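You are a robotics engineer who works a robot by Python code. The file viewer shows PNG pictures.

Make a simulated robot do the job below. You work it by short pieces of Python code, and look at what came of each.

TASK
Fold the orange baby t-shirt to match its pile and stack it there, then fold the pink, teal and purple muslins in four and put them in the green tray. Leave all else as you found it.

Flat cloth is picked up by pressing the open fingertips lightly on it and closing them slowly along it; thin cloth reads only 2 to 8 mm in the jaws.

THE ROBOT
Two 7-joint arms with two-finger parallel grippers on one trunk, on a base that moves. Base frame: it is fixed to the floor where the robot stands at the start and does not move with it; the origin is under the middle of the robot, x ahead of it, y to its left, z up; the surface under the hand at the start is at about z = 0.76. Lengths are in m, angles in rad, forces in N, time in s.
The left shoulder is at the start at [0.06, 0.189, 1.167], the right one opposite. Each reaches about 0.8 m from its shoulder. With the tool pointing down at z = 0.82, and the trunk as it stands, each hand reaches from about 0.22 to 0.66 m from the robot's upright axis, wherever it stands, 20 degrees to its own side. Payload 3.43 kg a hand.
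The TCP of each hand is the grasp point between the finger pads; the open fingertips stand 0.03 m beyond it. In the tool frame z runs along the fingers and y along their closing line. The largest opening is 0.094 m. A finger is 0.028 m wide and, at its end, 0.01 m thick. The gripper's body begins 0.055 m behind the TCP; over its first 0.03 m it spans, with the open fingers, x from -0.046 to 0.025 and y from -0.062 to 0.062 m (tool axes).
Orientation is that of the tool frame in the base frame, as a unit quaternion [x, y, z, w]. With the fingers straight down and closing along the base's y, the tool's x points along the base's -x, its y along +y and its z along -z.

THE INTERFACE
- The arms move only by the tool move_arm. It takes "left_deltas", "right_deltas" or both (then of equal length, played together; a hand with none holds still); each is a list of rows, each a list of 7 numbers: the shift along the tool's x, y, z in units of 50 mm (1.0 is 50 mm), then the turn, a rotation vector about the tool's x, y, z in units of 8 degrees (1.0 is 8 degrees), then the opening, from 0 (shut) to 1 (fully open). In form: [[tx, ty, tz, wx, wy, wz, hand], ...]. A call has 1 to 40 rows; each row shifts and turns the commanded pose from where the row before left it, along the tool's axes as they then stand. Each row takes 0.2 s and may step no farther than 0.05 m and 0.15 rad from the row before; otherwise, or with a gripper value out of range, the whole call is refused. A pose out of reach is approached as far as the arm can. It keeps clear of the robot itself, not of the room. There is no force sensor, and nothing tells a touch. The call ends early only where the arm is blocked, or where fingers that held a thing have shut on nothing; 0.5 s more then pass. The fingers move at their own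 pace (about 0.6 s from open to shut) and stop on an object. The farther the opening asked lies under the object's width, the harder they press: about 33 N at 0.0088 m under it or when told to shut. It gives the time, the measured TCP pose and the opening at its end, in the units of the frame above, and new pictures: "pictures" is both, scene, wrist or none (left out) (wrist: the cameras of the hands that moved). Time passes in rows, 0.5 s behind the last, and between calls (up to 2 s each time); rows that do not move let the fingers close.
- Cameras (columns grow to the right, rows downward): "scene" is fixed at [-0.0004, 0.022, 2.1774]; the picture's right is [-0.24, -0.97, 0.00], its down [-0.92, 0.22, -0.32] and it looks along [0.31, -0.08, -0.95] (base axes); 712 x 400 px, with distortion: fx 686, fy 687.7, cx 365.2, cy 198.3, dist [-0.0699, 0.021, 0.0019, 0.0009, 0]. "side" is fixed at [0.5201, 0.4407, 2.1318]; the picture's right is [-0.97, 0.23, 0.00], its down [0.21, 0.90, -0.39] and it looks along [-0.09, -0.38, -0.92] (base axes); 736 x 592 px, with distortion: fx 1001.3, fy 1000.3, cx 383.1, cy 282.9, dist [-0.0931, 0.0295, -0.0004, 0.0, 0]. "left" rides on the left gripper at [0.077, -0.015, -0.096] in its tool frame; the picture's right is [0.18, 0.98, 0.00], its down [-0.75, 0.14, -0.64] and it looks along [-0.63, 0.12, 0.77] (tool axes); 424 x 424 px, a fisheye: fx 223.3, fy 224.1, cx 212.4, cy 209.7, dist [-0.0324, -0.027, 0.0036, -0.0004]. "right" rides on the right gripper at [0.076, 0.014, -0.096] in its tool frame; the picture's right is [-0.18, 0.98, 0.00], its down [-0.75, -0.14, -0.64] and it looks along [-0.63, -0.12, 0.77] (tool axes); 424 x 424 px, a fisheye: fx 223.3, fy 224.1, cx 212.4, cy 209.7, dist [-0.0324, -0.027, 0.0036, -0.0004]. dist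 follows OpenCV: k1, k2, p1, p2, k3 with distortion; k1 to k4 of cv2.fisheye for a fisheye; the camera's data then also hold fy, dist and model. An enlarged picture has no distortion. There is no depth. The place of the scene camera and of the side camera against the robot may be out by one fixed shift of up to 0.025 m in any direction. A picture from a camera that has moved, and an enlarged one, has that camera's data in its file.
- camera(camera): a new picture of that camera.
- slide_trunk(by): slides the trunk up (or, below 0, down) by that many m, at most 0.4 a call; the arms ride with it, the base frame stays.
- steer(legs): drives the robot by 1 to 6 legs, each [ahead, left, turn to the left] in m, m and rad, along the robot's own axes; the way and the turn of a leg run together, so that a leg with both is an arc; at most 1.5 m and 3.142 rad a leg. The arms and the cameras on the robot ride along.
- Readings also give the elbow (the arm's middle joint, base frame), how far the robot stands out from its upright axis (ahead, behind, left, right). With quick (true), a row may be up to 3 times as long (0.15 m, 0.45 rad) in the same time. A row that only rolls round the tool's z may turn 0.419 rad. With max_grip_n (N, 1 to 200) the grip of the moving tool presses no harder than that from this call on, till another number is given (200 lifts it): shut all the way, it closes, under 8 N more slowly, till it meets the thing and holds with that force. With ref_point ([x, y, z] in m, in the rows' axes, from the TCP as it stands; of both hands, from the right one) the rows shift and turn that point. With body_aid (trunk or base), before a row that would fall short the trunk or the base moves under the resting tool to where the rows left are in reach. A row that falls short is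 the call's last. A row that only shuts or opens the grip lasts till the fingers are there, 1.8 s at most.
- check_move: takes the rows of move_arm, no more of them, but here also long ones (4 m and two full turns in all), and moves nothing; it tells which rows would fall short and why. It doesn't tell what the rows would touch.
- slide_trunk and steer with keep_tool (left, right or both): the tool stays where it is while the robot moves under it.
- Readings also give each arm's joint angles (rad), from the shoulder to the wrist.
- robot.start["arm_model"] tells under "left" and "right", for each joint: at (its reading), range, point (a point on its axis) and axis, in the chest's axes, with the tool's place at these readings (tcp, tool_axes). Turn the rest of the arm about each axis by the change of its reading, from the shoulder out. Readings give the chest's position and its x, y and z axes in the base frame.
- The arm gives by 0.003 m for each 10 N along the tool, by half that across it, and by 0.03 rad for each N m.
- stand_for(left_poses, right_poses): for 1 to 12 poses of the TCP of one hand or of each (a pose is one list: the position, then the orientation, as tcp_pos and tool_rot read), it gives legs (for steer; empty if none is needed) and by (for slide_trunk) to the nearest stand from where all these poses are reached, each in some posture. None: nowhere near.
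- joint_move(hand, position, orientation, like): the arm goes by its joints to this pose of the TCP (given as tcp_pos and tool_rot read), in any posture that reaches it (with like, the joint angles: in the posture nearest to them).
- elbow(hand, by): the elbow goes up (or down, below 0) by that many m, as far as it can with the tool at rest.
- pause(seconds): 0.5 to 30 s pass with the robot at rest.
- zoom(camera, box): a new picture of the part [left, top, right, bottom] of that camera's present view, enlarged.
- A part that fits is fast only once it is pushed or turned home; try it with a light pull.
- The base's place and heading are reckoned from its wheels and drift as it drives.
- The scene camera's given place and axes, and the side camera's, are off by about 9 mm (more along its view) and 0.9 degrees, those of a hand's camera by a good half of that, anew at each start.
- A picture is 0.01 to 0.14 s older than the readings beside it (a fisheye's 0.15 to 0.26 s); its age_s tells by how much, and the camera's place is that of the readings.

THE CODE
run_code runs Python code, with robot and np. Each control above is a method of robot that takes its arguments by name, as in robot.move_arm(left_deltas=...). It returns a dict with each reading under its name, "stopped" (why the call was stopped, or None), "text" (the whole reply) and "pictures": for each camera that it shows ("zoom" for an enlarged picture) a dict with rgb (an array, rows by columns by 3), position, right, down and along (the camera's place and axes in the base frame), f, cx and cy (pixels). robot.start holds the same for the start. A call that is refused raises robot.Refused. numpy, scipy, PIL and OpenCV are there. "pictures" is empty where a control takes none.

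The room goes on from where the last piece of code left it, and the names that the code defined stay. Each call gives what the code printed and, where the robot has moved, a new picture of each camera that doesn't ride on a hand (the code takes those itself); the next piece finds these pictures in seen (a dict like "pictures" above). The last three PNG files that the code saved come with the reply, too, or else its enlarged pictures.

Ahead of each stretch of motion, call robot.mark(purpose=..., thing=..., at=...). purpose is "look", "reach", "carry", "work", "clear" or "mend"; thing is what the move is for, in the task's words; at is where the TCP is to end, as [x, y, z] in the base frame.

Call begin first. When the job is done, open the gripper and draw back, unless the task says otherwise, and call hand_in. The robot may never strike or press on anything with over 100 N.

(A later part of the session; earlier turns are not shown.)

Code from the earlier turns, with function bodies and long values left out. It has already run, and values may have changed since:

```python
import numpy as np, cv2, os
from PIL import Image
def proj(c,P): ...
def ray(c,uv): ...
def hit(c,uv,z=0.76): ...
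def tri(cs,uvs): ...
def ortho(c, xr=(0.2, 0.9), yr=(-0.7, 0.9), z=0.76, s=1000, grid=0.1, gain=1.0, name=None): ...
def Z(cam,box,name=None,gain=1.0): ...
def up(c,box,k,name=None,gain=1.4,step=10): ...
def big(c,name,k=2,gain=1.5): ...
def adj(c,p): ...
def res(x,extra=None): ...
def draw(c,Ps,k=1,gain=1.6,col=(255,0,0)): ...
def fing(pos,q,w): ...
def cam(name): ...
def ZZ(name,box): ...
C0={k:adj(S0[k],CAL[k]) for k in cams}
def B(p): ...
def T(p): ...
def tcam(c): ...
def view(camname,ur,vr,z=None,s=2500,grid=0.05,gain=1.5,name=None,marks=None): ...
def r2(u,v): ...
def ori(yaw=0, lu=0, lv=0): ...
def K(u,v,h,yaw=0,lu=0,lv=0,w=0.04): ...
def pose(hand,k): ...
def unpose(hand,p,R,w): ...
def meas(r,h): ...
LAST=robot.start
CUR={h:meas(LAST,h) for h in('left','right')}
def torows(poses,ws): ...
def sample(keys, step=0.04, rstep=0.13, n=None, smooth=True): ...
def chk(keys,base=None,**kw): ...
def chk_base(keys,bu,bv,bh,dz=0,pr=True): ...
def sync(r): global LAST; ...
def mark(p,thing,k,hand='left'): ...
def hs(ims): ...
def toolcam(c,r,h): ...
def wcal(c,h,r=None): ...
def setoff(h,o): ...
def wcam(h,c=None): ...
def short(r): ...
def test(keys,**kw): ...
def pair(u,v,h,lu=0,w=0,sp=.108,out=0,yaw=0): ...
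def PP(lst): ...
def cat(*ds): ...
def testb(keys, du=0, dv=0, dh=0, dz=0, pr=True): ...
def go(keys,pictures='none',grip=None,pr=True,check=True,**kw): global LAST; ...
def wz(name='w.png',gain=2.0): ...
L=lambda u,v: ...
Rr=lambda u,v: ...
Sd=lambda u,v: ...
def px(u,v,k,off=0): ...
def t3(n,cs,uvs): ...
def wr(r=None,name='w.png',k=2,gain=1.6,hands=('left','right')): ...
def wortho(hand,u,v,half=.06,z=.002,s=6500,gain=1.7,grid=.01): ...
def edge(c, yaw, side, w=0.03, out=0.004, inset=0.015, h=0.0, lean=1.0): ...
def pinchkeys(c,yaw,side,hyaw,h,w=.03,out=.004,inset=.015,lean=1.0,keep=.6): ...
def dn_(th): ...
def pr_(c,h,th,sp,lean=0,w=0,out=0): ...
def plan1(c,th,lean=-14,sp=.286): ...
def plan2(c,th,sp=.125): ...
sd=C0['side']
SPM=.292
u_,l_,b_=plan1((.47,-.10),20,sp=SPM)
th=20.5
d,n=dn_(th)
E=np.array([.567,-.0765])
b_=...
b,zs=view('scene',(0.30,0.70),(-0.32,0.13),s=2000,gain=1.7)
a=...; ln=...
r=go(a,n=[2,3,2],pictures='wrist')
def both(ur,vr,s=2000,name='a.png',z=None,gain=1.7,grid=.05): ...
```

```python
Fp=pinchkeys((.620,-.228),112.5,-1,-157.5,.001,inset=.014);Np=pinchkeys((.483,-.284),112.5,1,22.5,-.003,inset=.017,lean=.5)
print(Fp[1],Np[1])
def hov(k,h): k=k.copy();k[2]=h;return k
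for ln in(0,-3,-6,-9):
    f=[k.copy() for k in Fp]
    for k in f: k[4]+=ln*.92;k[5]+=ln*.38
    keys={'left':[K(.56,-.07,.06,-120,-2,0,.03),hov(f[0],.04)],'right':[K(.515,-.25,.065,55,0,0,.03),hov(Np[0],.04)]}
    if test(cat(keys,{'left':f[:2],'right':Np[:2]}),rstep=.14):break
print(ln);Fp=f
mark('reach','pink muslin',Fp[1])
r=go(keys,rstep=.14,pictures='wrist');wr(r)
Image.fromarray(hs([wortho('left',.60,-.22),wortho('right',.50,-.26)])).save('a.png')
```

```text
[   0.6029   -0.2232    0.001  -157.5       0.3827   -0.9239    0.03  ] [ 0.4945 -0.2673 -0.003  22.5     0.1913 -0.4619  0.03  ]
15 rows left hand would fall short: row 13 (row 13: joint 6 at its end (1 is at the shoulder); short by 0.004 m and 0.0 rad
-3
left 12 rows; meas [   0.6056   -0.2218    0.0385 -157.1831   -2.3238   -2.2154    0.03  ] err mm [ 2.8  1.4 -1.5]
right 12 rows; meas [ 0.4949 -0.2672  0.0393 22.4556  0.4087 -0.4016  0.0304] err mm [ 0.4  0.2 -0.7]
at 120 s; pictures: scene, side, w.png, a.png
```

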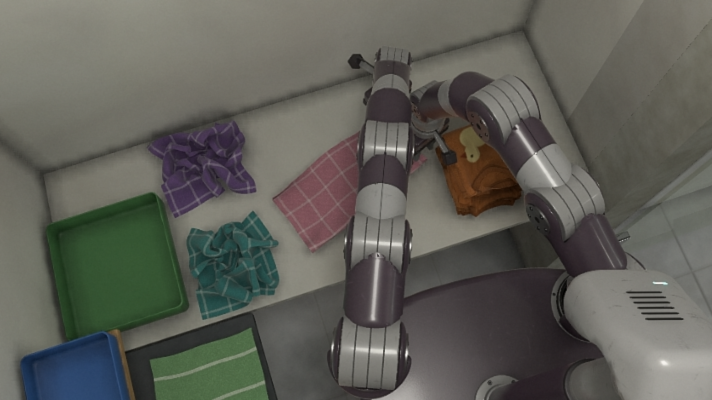

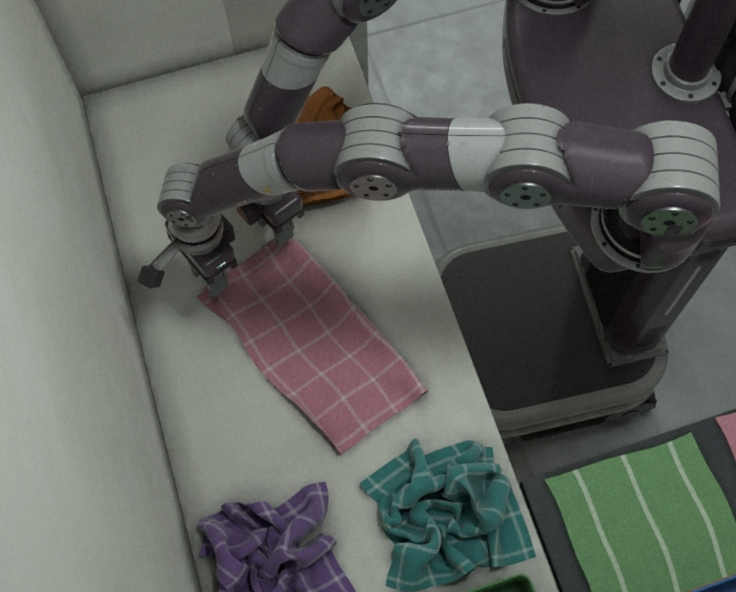

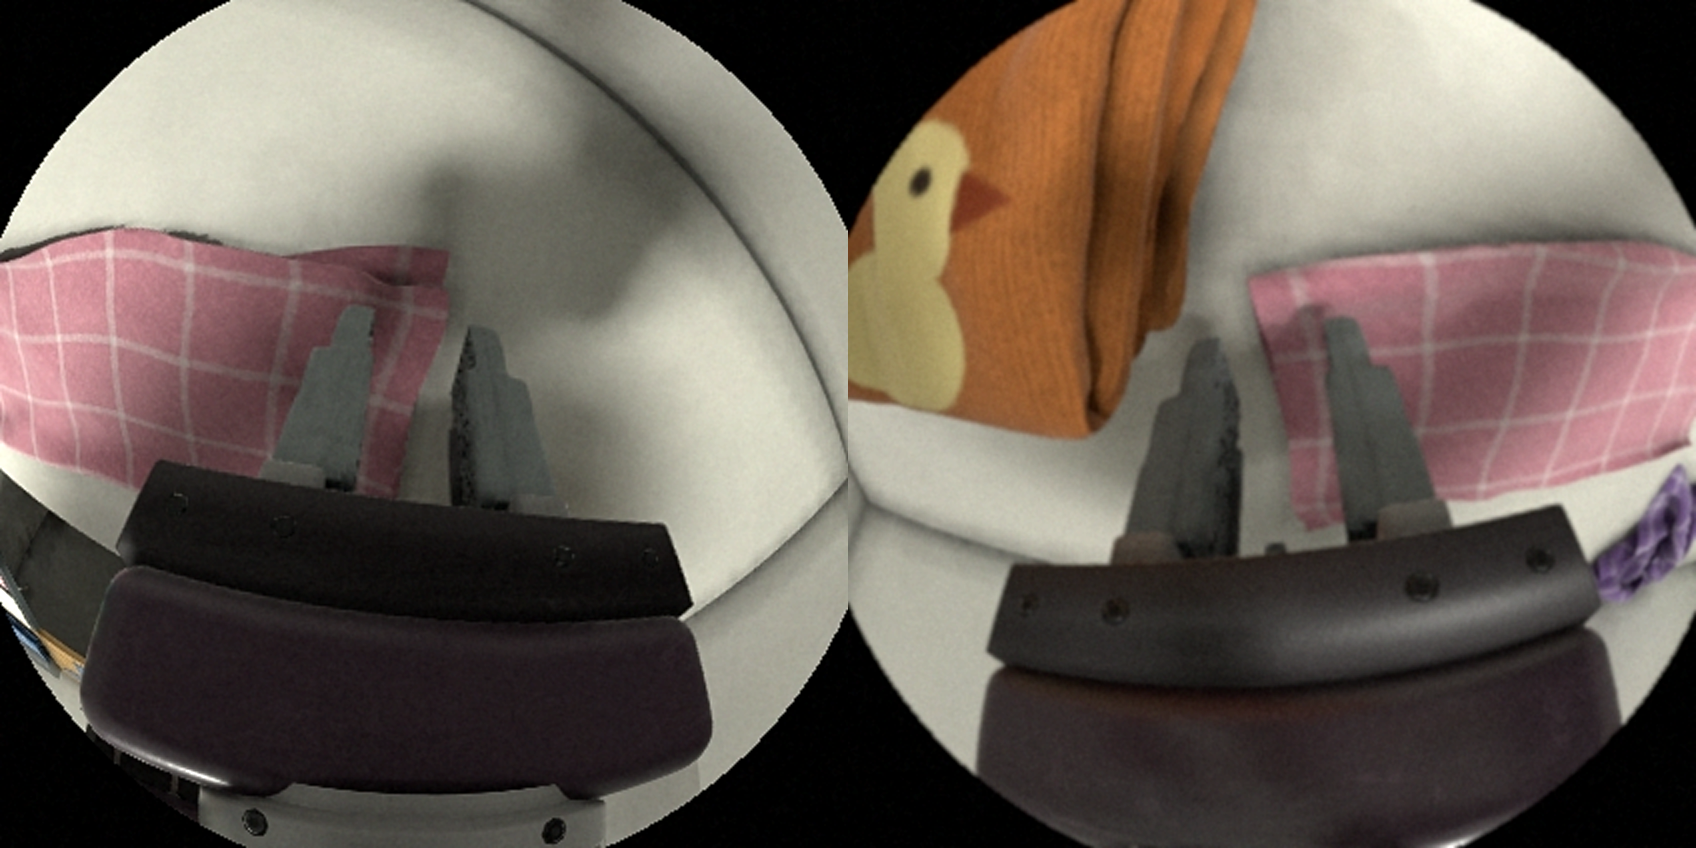

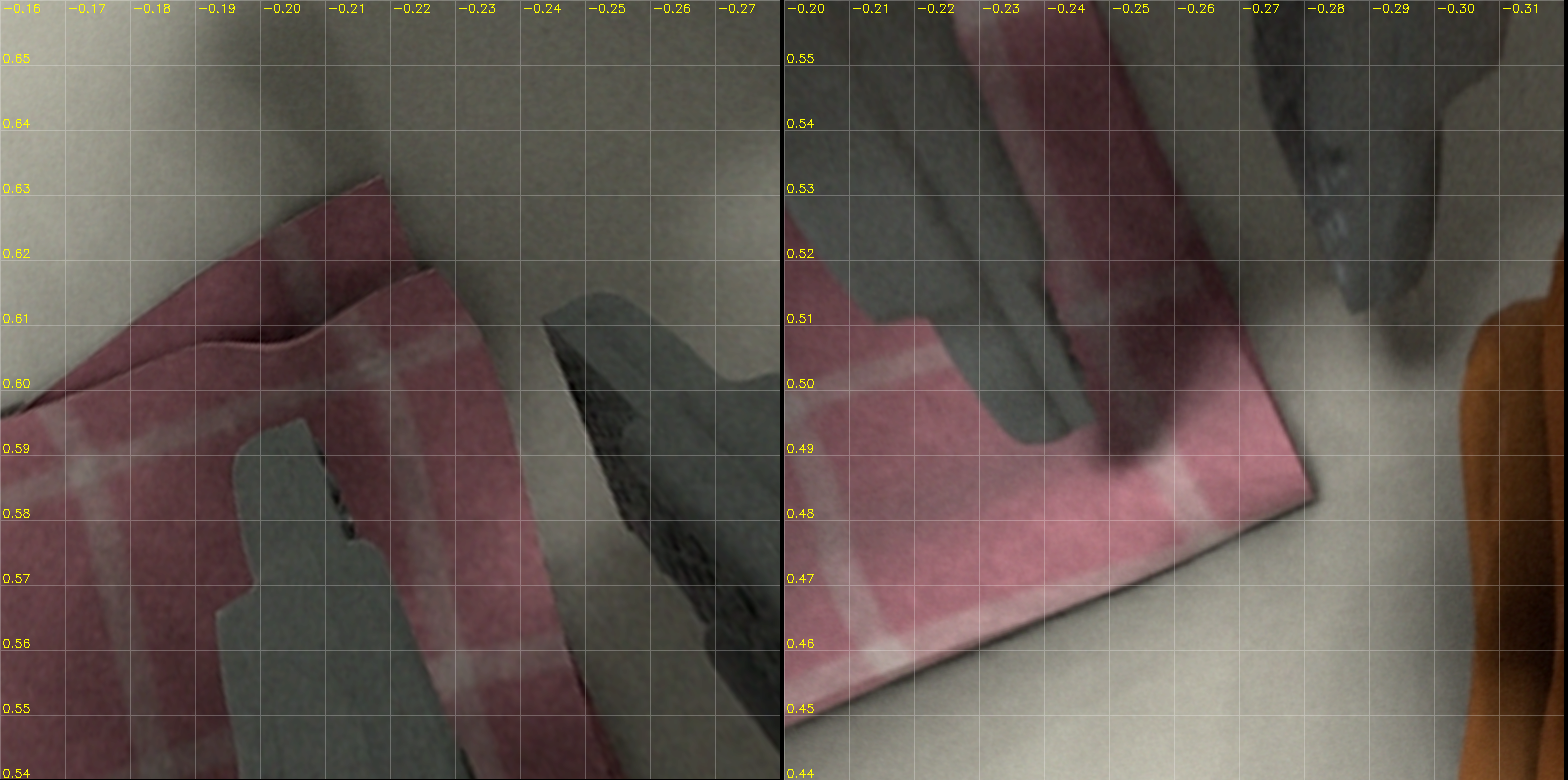

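```python
for k in Fp[1:]: k[2]=.002
for k in Fp: k[0]-=.001;k[1]-=.0015
r=go({'left':Fp[:2],'right':Np[:2]},step=[.02,.008])
def press(keysL,keysR,want=.0025):
    # close, with the height set so that each arm gives by about want
    out={}
    for h,ks in(('left',keysL),('right',keysR)):
        if ks is None: continue
        e=meas(LAST,h)[2]-CUR[h][2];dz=float(np.clip(e-want,-.003,.004)) if e>.0008 else -.0025
        a=ks[1].copy();b=ks[2].copy();a[2]=CUR[h][2]+dz;b[2]+=a[2]-ks[1][2];out[h]=[a,b]
    return go(out,n=[1,6],smooth=False)
r=press(Fp,Np);wz()
```

```text
left 5 rows; meas [   0.6052   -0.2235    0.0046 -157.6557   -2.4461   -2.2229    0.03  ] err mm [3.3 1.2 2.6]
right 5 rows; meas [ 0.4953 -0.2665 -0.0005 22.5668  0.3303 -0.6449  0.0304] err mm [0.8 0.9 2.5]
left 7 rows; meas [   0.6022   -0.2165    0.0047 -157.5444   -2.495    -1.885     0.0023] err mm [ 3.8 -0.2  2.6]
right 7 rows; meas [ 0.4933 -0.2598  0.0002 22.678  -0.3832 -0.5224  0.0086] err mm [ 2.3 -0.8  3.2]
at 123 s; pictures: scene, side, w.png
```

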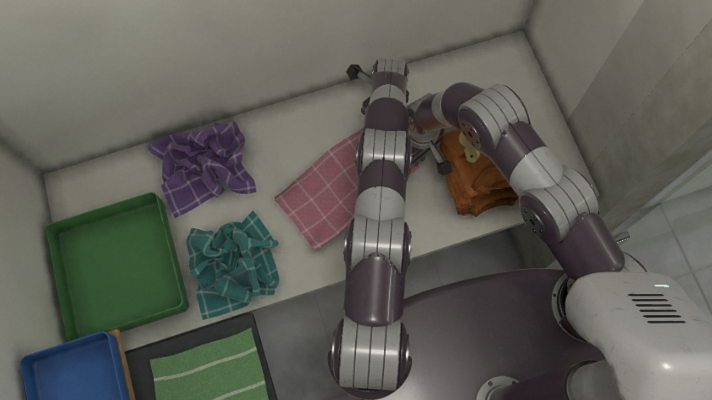

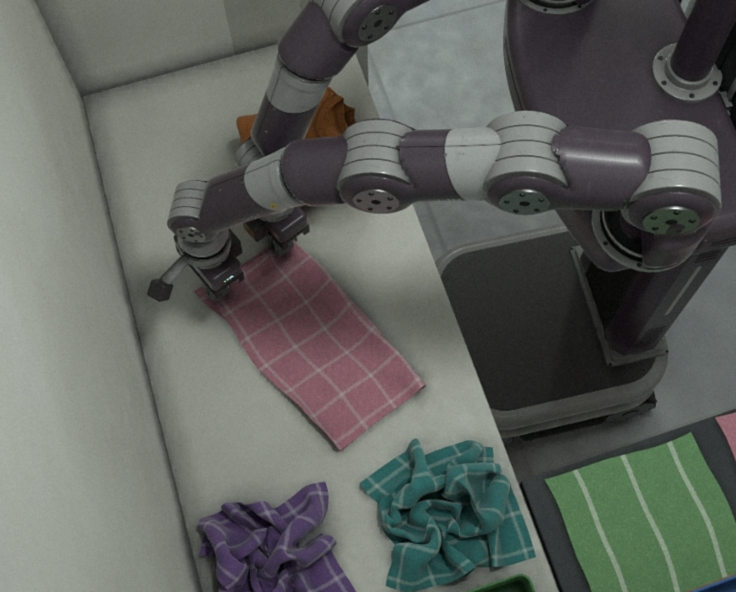

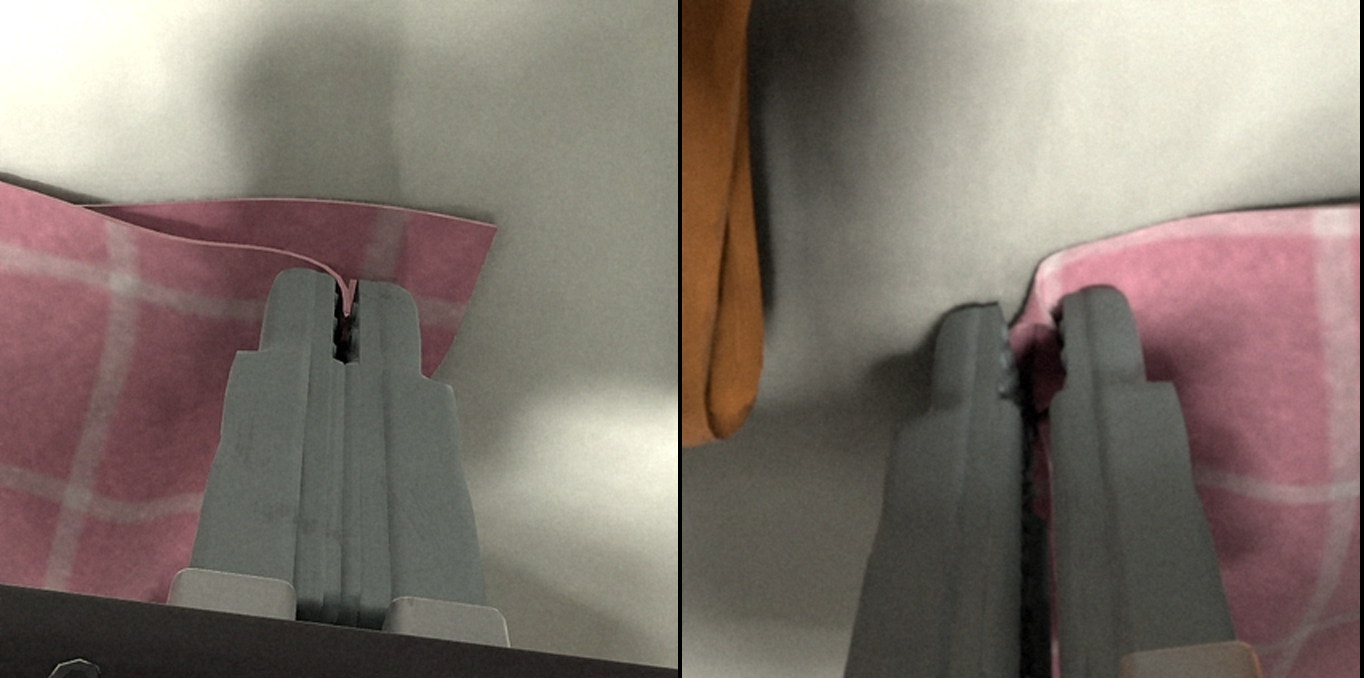

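```python
mark('mend','pink muslin',Fp[1])
k=CUR['right'].copy();k[2]=.003
a=Fp[1].copy();a[2]=.007;b=Fp[0].copy();b[2]=.022;b[1]-=.002
r=go({'left':[a,b],'right':[k,k]},n=[3,1])
dv_=B([.055,.03,0]);keep={h:CUR[h].copy() for h in CUR}
r=robot.steer(legs=[[float(dv_[0]),float(dv_[1]),0.0]],keep_tool='both');print(r['text']);sync(r);CUR['right'][6]=0;print(CUR,keep)
Image.fromarray(hs([wortho('left',.60,-.22),wortho('right',.50,-.26)])).save('a.png')
```

```text
left 4 rows; meas [   0.6042   -0.2263    0.0209 -157.4056   -2.4946   -1.8894    0.0296] err mm [ 2.4  0.4 -1.1]
right 4 rows; meas [ 0.4916 -0.2579  0.0035 22.4556  0.3125 -0.5321  0.0023] err mm [0.6 1.1 0.5]
t: 127.6
left_tcp_pos: [0.6256, -0.1726, 0.8119]
left_tool_rot: [0.97, 0.241, 0.023, -0.014]
left_grip_width: 0.0296
left_joint angles: [-0.419, 1.278, 0.157, 0.99, -0.08, 0.698, -2.178]
left_elbow: [0.428, -0.098, 1.1989]
right_tcp_pos: [0.5165, -0.2158, 0.7927]
right_tool_rot: [-0.24, 0.971, 0.006, -0.002]
right_grip_width: 0.0023
right_joint angles: [-0.333, 1.091, 0.164, 1.667, 0.052, 0.222, -0.199]
right_elbow: [0.428, -0.249, 1.2551]
trunk travel left (down, up): [-0.738, 0.252]
robot x, y, heading: [0.0824, -0.1598, 0.002]
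stands out: [0.63, 0.26, 0.28, 0.27]
chest position: [0.0847, -0.16, 1.1653]
chest axes: [[1.0, 0.0034, -0.0026], [-0.0034, 1.0, 0.0001], [0.0026, -0.0001, 1.0]]
{'left': array([   0.6036,   -0.2245,    0.0209, -157.2944,   -2.3614,   -1.9872,    0.0296]), 'right': array([ 0.4916, -0.2574,  0.0027, 22.5668,  0.3303, -0.6449,  0.    ])} {'left': array([   0.6019,   -0.2267,    0.022 , -157.5   ,   -2.3773,   -2.0639,    0.03  ]), 'right': array([ 0.4911, -0.259 ,  0.003 , 22.5   ,  0.1913, -0.4619,  0.    ])}
at 128 s; pictures: scene, side, a.png
```

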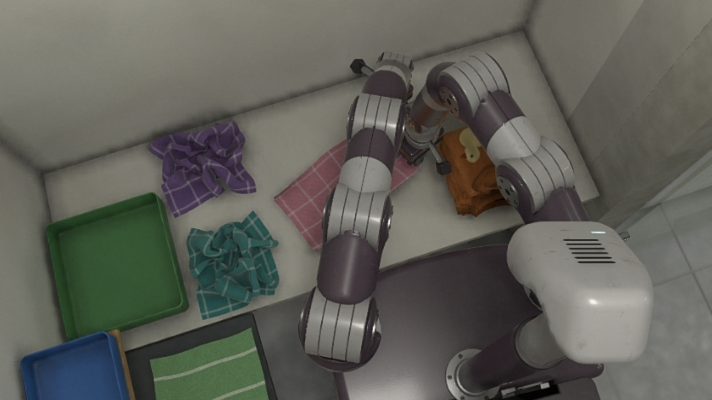

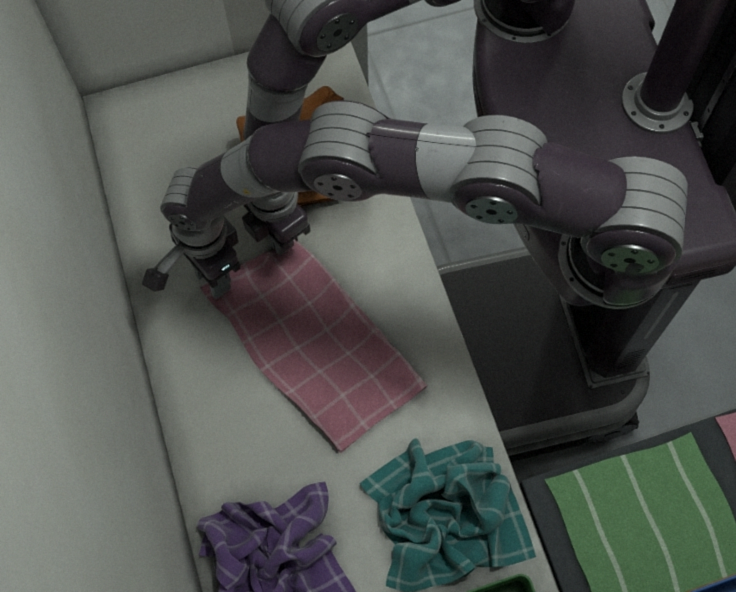

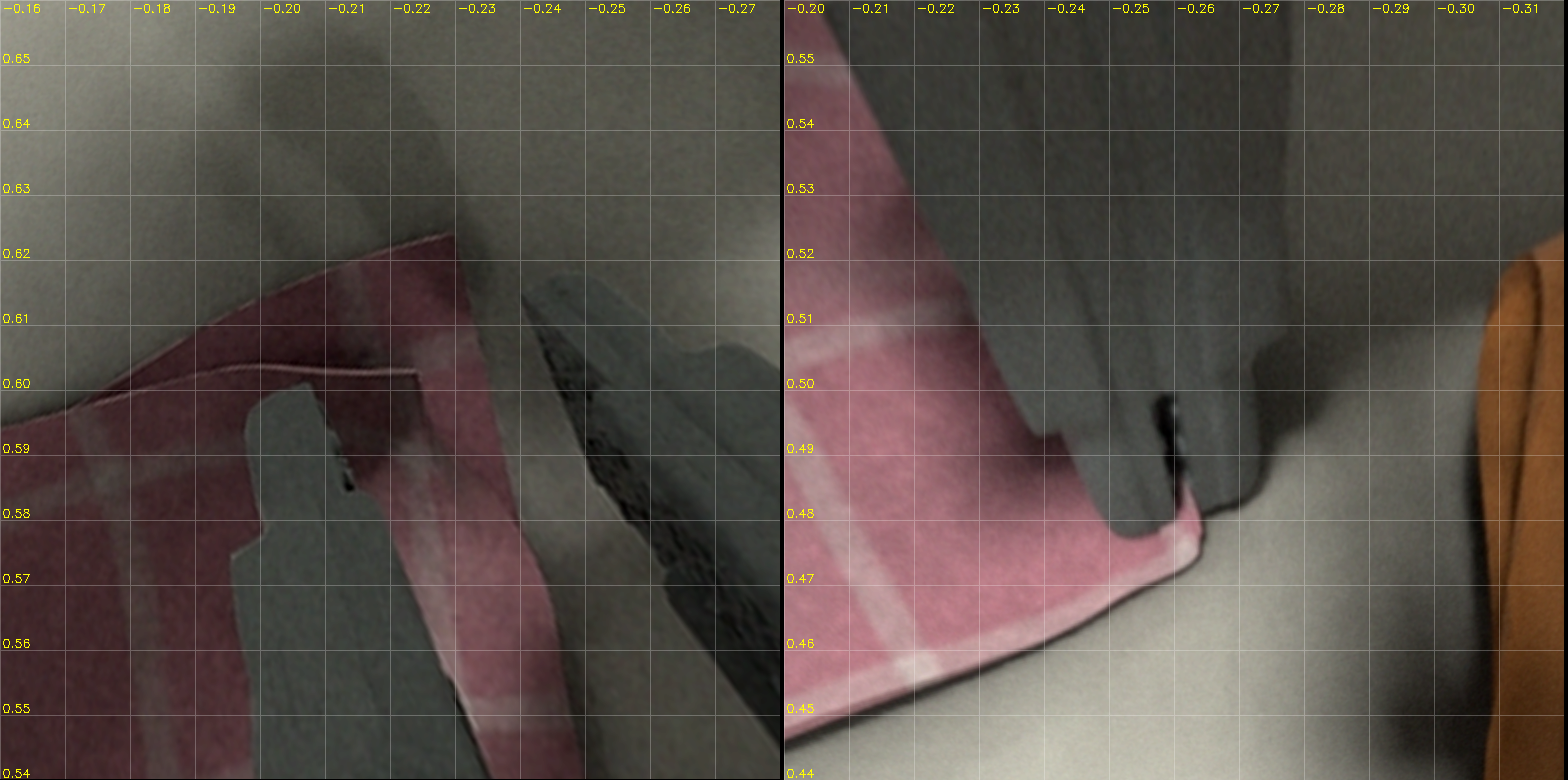

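```python
Fp=[K(.599,-.2255,.014,-162,1.2,-3.8,.032),K(.599,-.2255,.0025,-162,1.2,-3.8,.032),K(.596,-.216,.0012,-162,1.2,-3.8,0)]
r=go({'left':Fp[:2]},step=[.02,.006]);z0=big(Z('left',[130,110,290,250]),None,1.6,2.2)
r=press(Fp,None,want=.003);Image.fromarray(hs([z0,big(Z('left',[130,110,290,250]),None,1.6,2.2)])).save('w.png')
```

```text
left 3 rows; meas [   0.5986   -0.2263    0.0041 -162.243     1.1979   -3.5559    0.0324] err mm [-0.4 -0.8  1.6]
left 7 rows; meas [   0.5972   -0.2184    0.0044 -162.2202    1.0733   -3.4579    0.0027] err mm [ 1.2 -2.4  4.6]
at 130 s; pictures: scene, side, w.png
```

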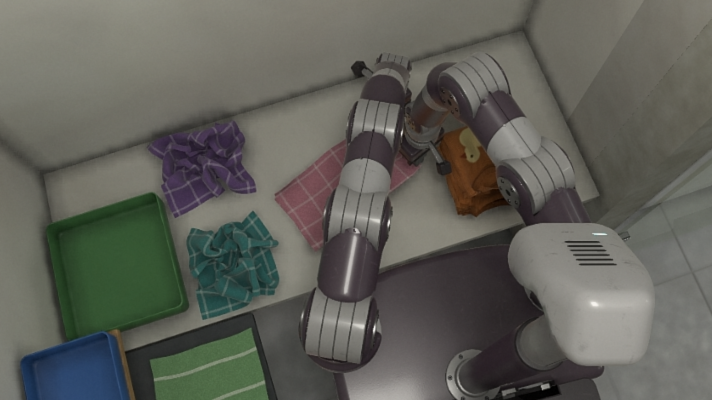

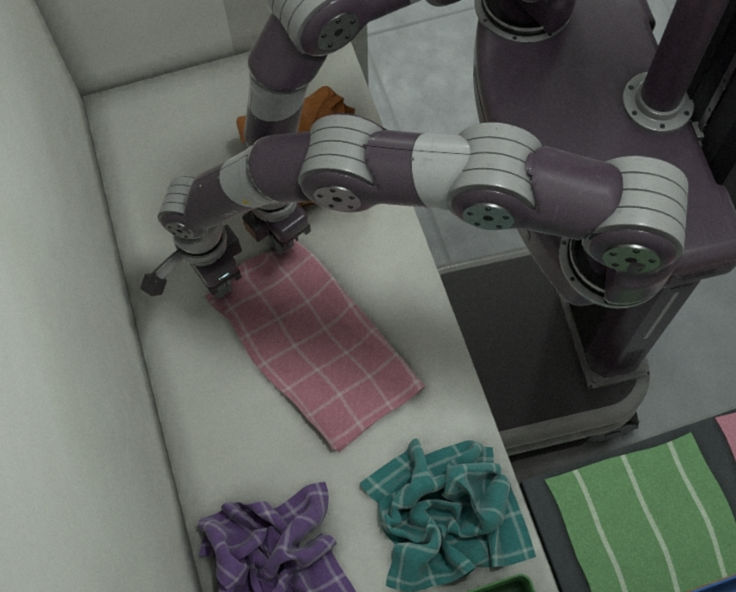

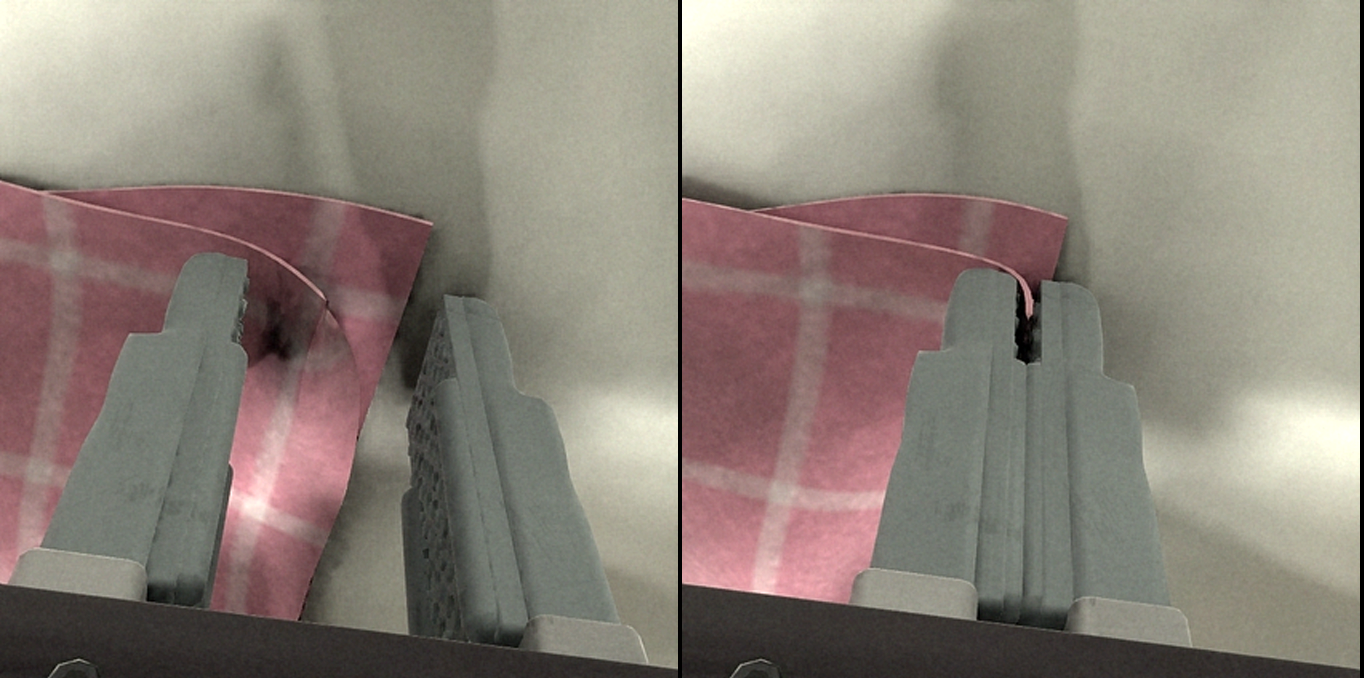

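```python
keys={'left':[K(.600,-.222,.008,-162,1,-3,0),K(.601,-.226,.010,-162,1,-2,.024),K(.596,-.212,.026,-160,0,0,.028)]}
r=go(keys,n=[1,3,2])
Image.fromarray(hs([wortho('left',.595,-.21),big(Z('left',[130,110,290,250]),None,1.8,2.2)])).save('a.png')
```

```text
left 6 rows; meas [   0.5954   -0.2123    0.0261 -159.9063   -0.1284    0.0987    0.0285] err mm [-0.6 -0.3  0.1]
at 132 s; pictures: scene, side, a.png
```

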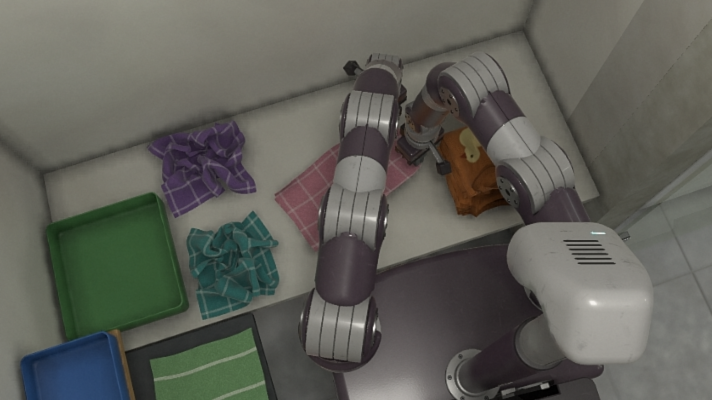

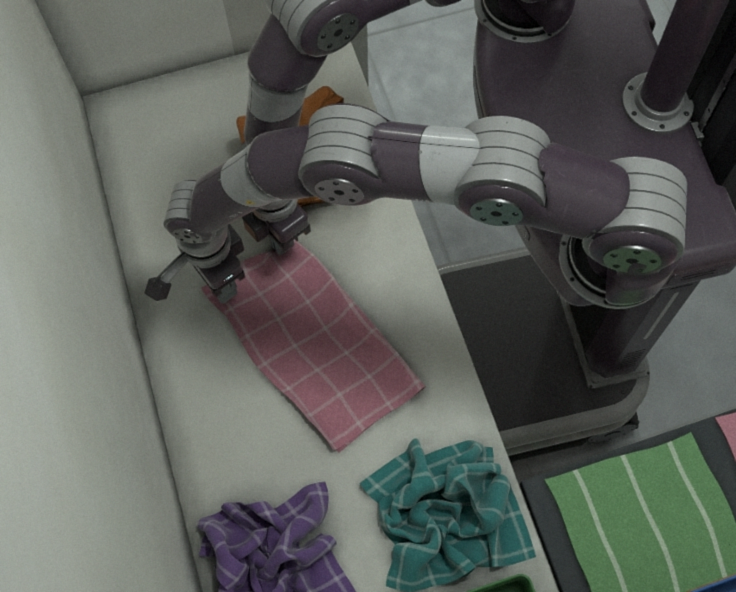

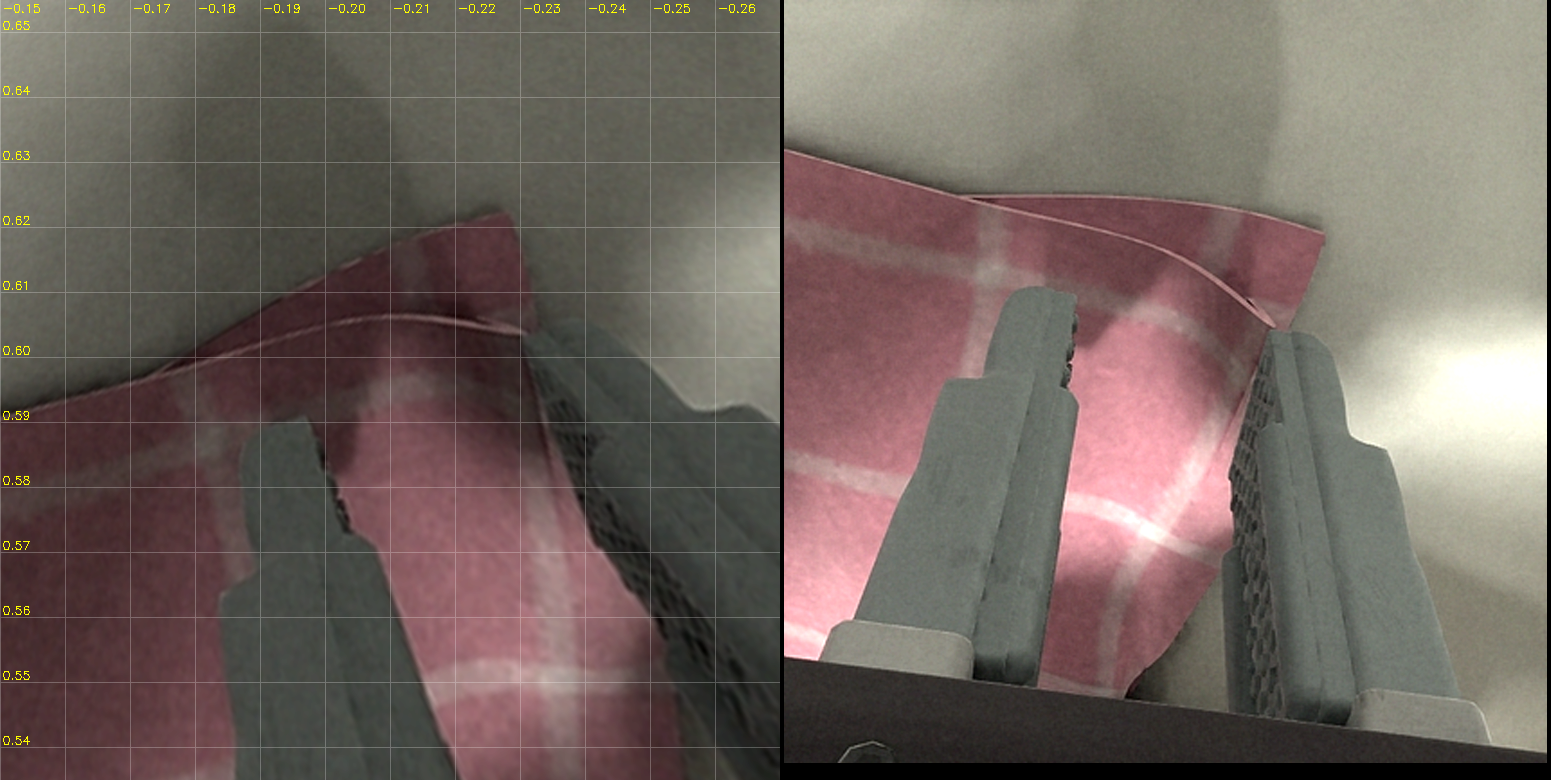

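```python
Fp=[K(.592,-.208,.007,-162,0,0,.028),K(.593,-.2115,.0012,-162,0,0,.028),K(.5915,-.207,.0012,-162,0,0,0)]
r=go({'left':[K(.589,-.200,.017,-162,0,0,.028)]+Fp[:2]},n=[1,2,2]);z0=big(Z('left',[130,110,290,250]),None,1.6,2.2)
Image.fromarray(z0).save('w.png')
```

```text
left 5 rows; meas [   0.5931   -0.2114    0.0051 -161.8832   -0.1397    0.2149    0.0281] err mm [0.1 0.1 3.9]
at 133 s; pictures: scene, side, w.png
```

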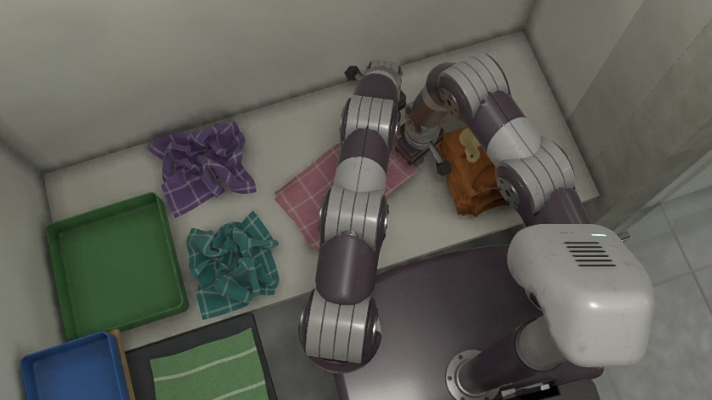

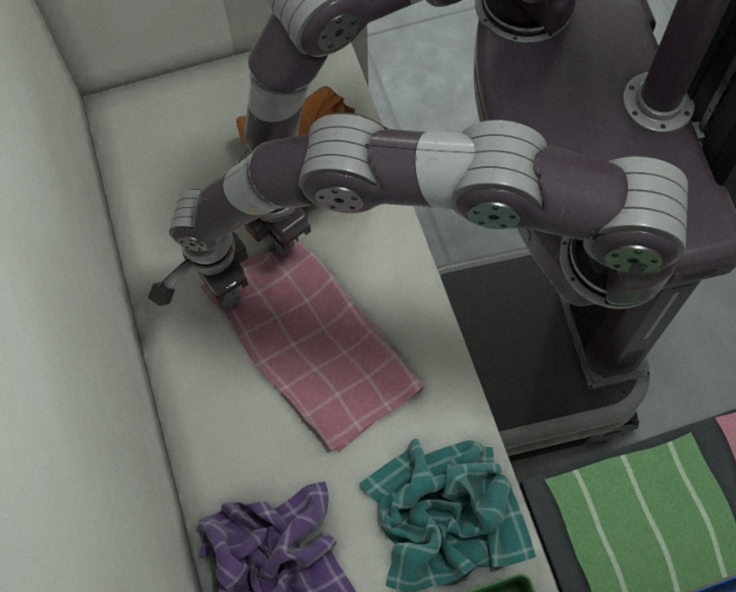

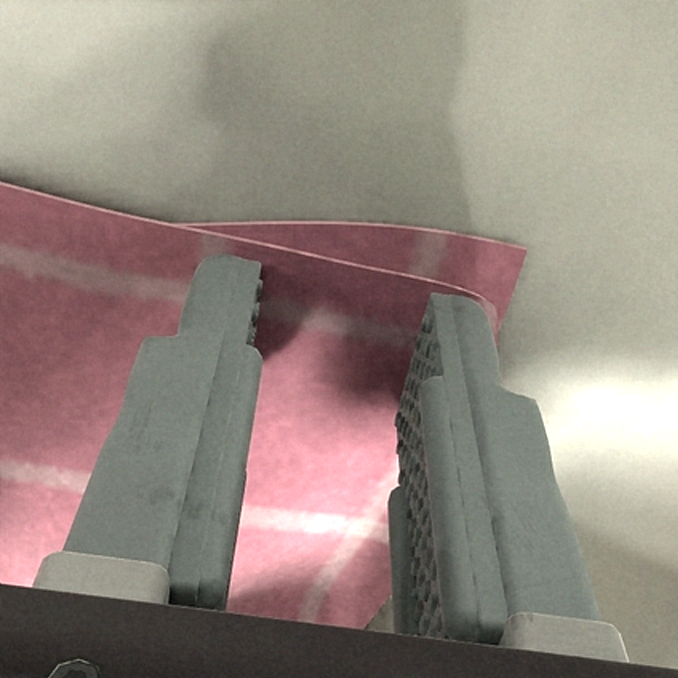

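```python
k=Fp[2].copy();k[2]=.0018
r=go({'left':[k]},n=[8]);wz(gain=2.2)
```

```text
left 8 rows; meas [   0.5924   -0.2088    0.0049 -162.243    -0.1264    0.1014    0.002 ] err mm [ 0.9 -1.8  3.1]
at 137 s; pictures: scene, side, w.png
```

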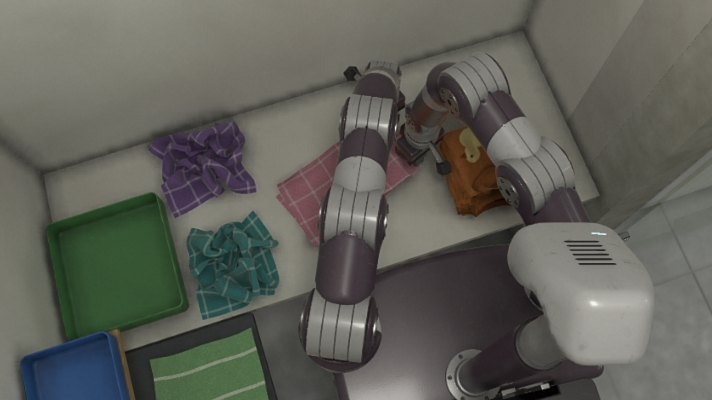

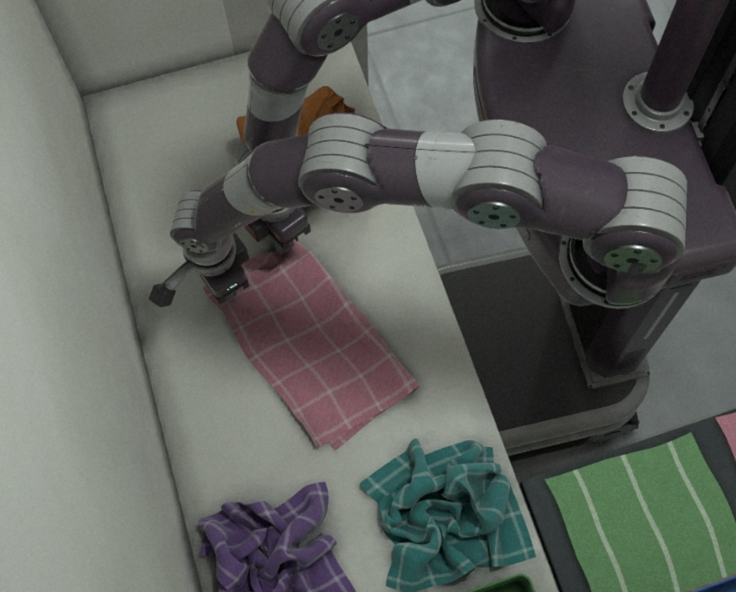

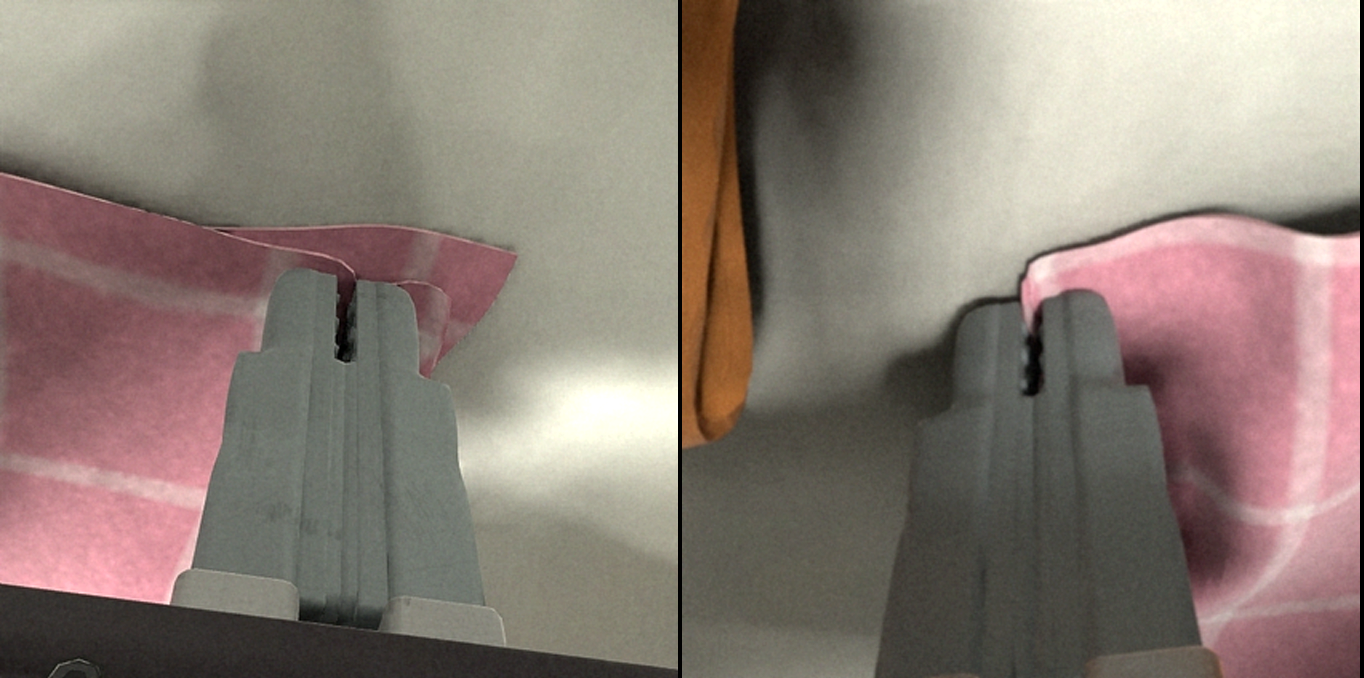

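```python
a,zs=view('side',(0.34,0.66),(-0.30,0.10),s=3600,gain=1.9,grid=.02,name='a.png')
Image.fromarray(hs([wortho('left',.595,-.21,gain=2.2),wortho('right',.52,-.22,gain=2)])).save('b.png')
```

```text
at 137 s; pictures: a.png, b.png
```

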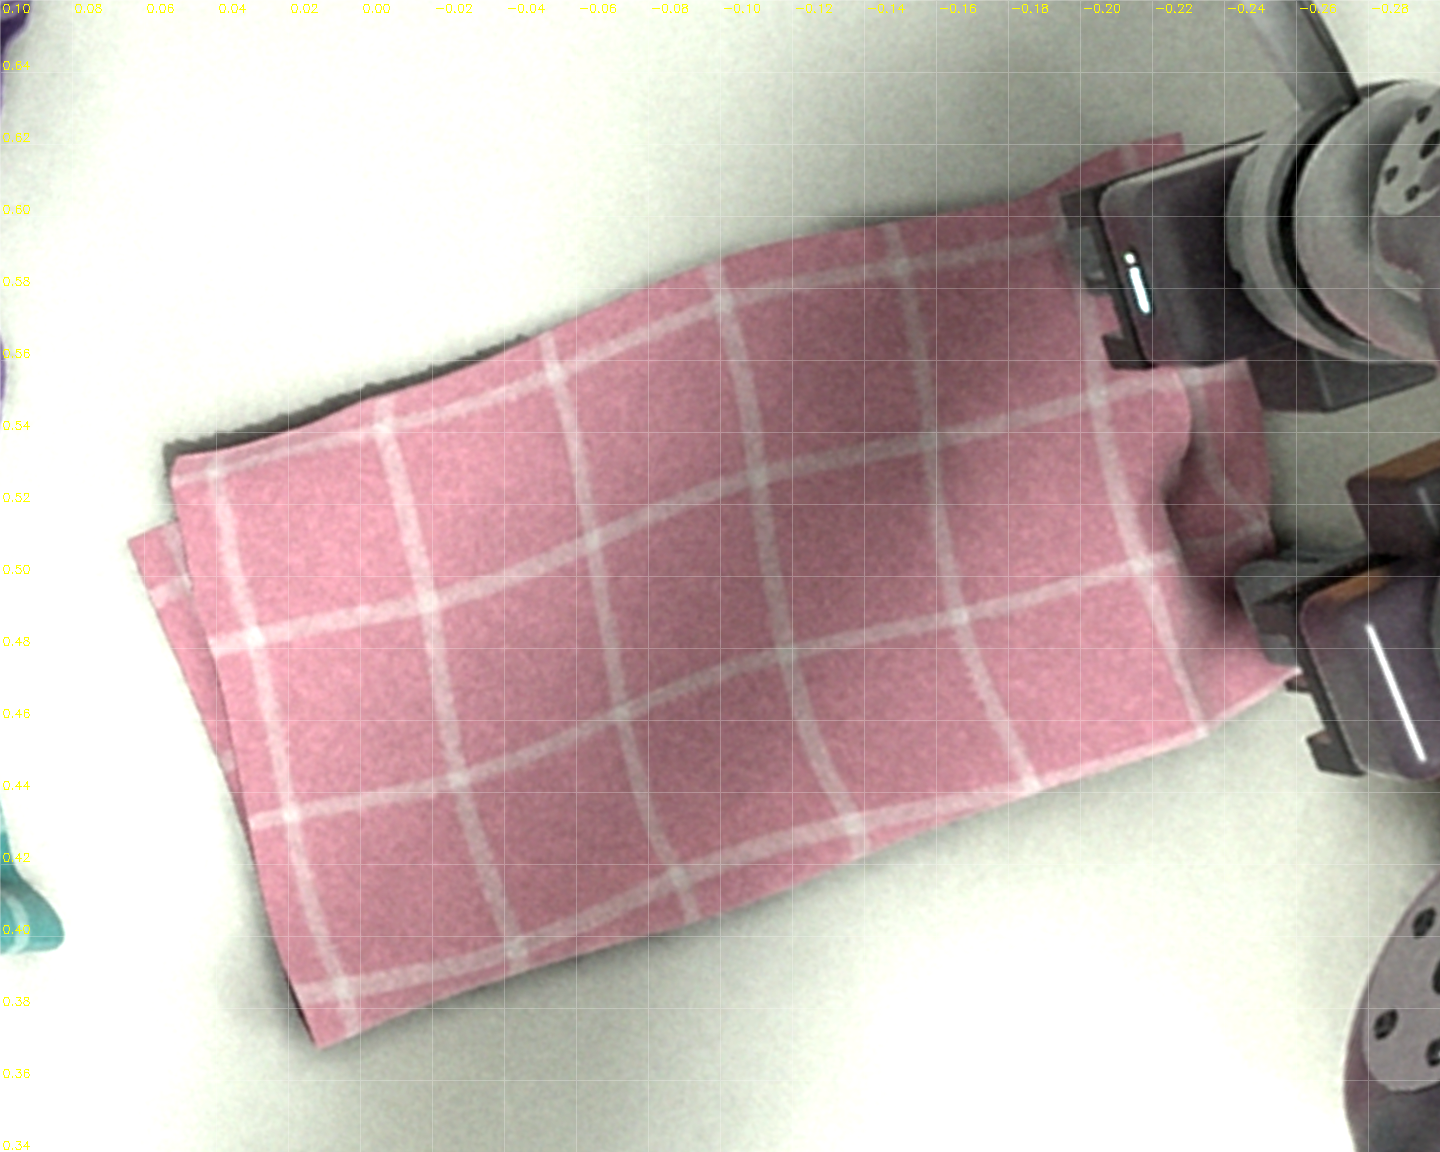

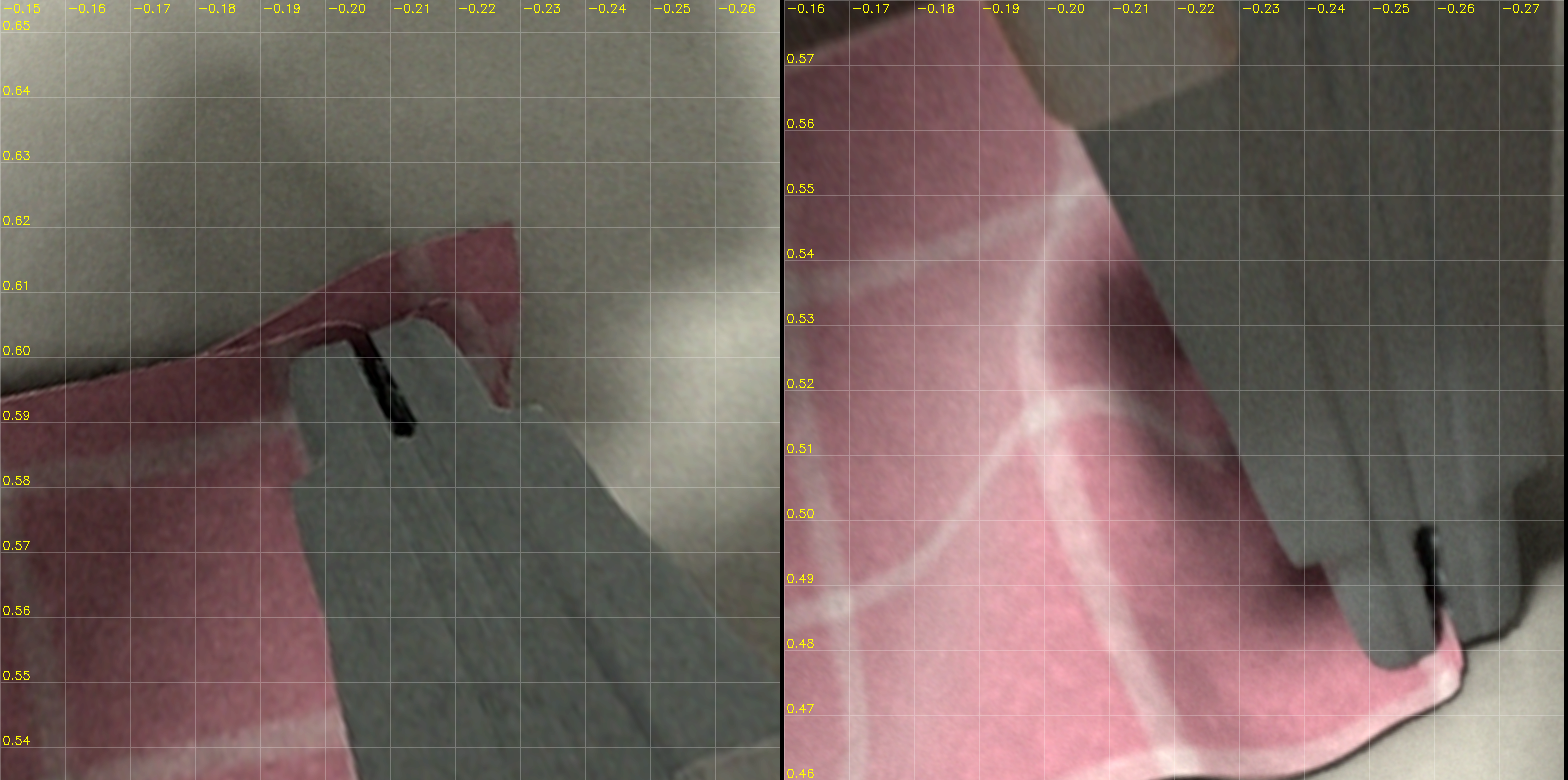

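```python
keys={'left':[K(.593,-.207,.007,-161,0,0,0),K(.597,-.197,.007,-154,0,0,0)]}
r=go(keys,n=[1,4])
a,zs=view('side',(0.34,0.66),(-0.30,0.10),s=2400,gain=1.7,grid=.02)
Image.fromarray(hs([a,wortho('left',.595,-.21,gain=2.2)])).save('a.png')
```

```text
left 5 rows; meas [   0.596    -0.1972    0.0078 -154.2376    0.3177    0.1741    0.002 ] err mm [-1.  -0.2  0.8]
at 138 s; pictures: scene, side, a.png
```

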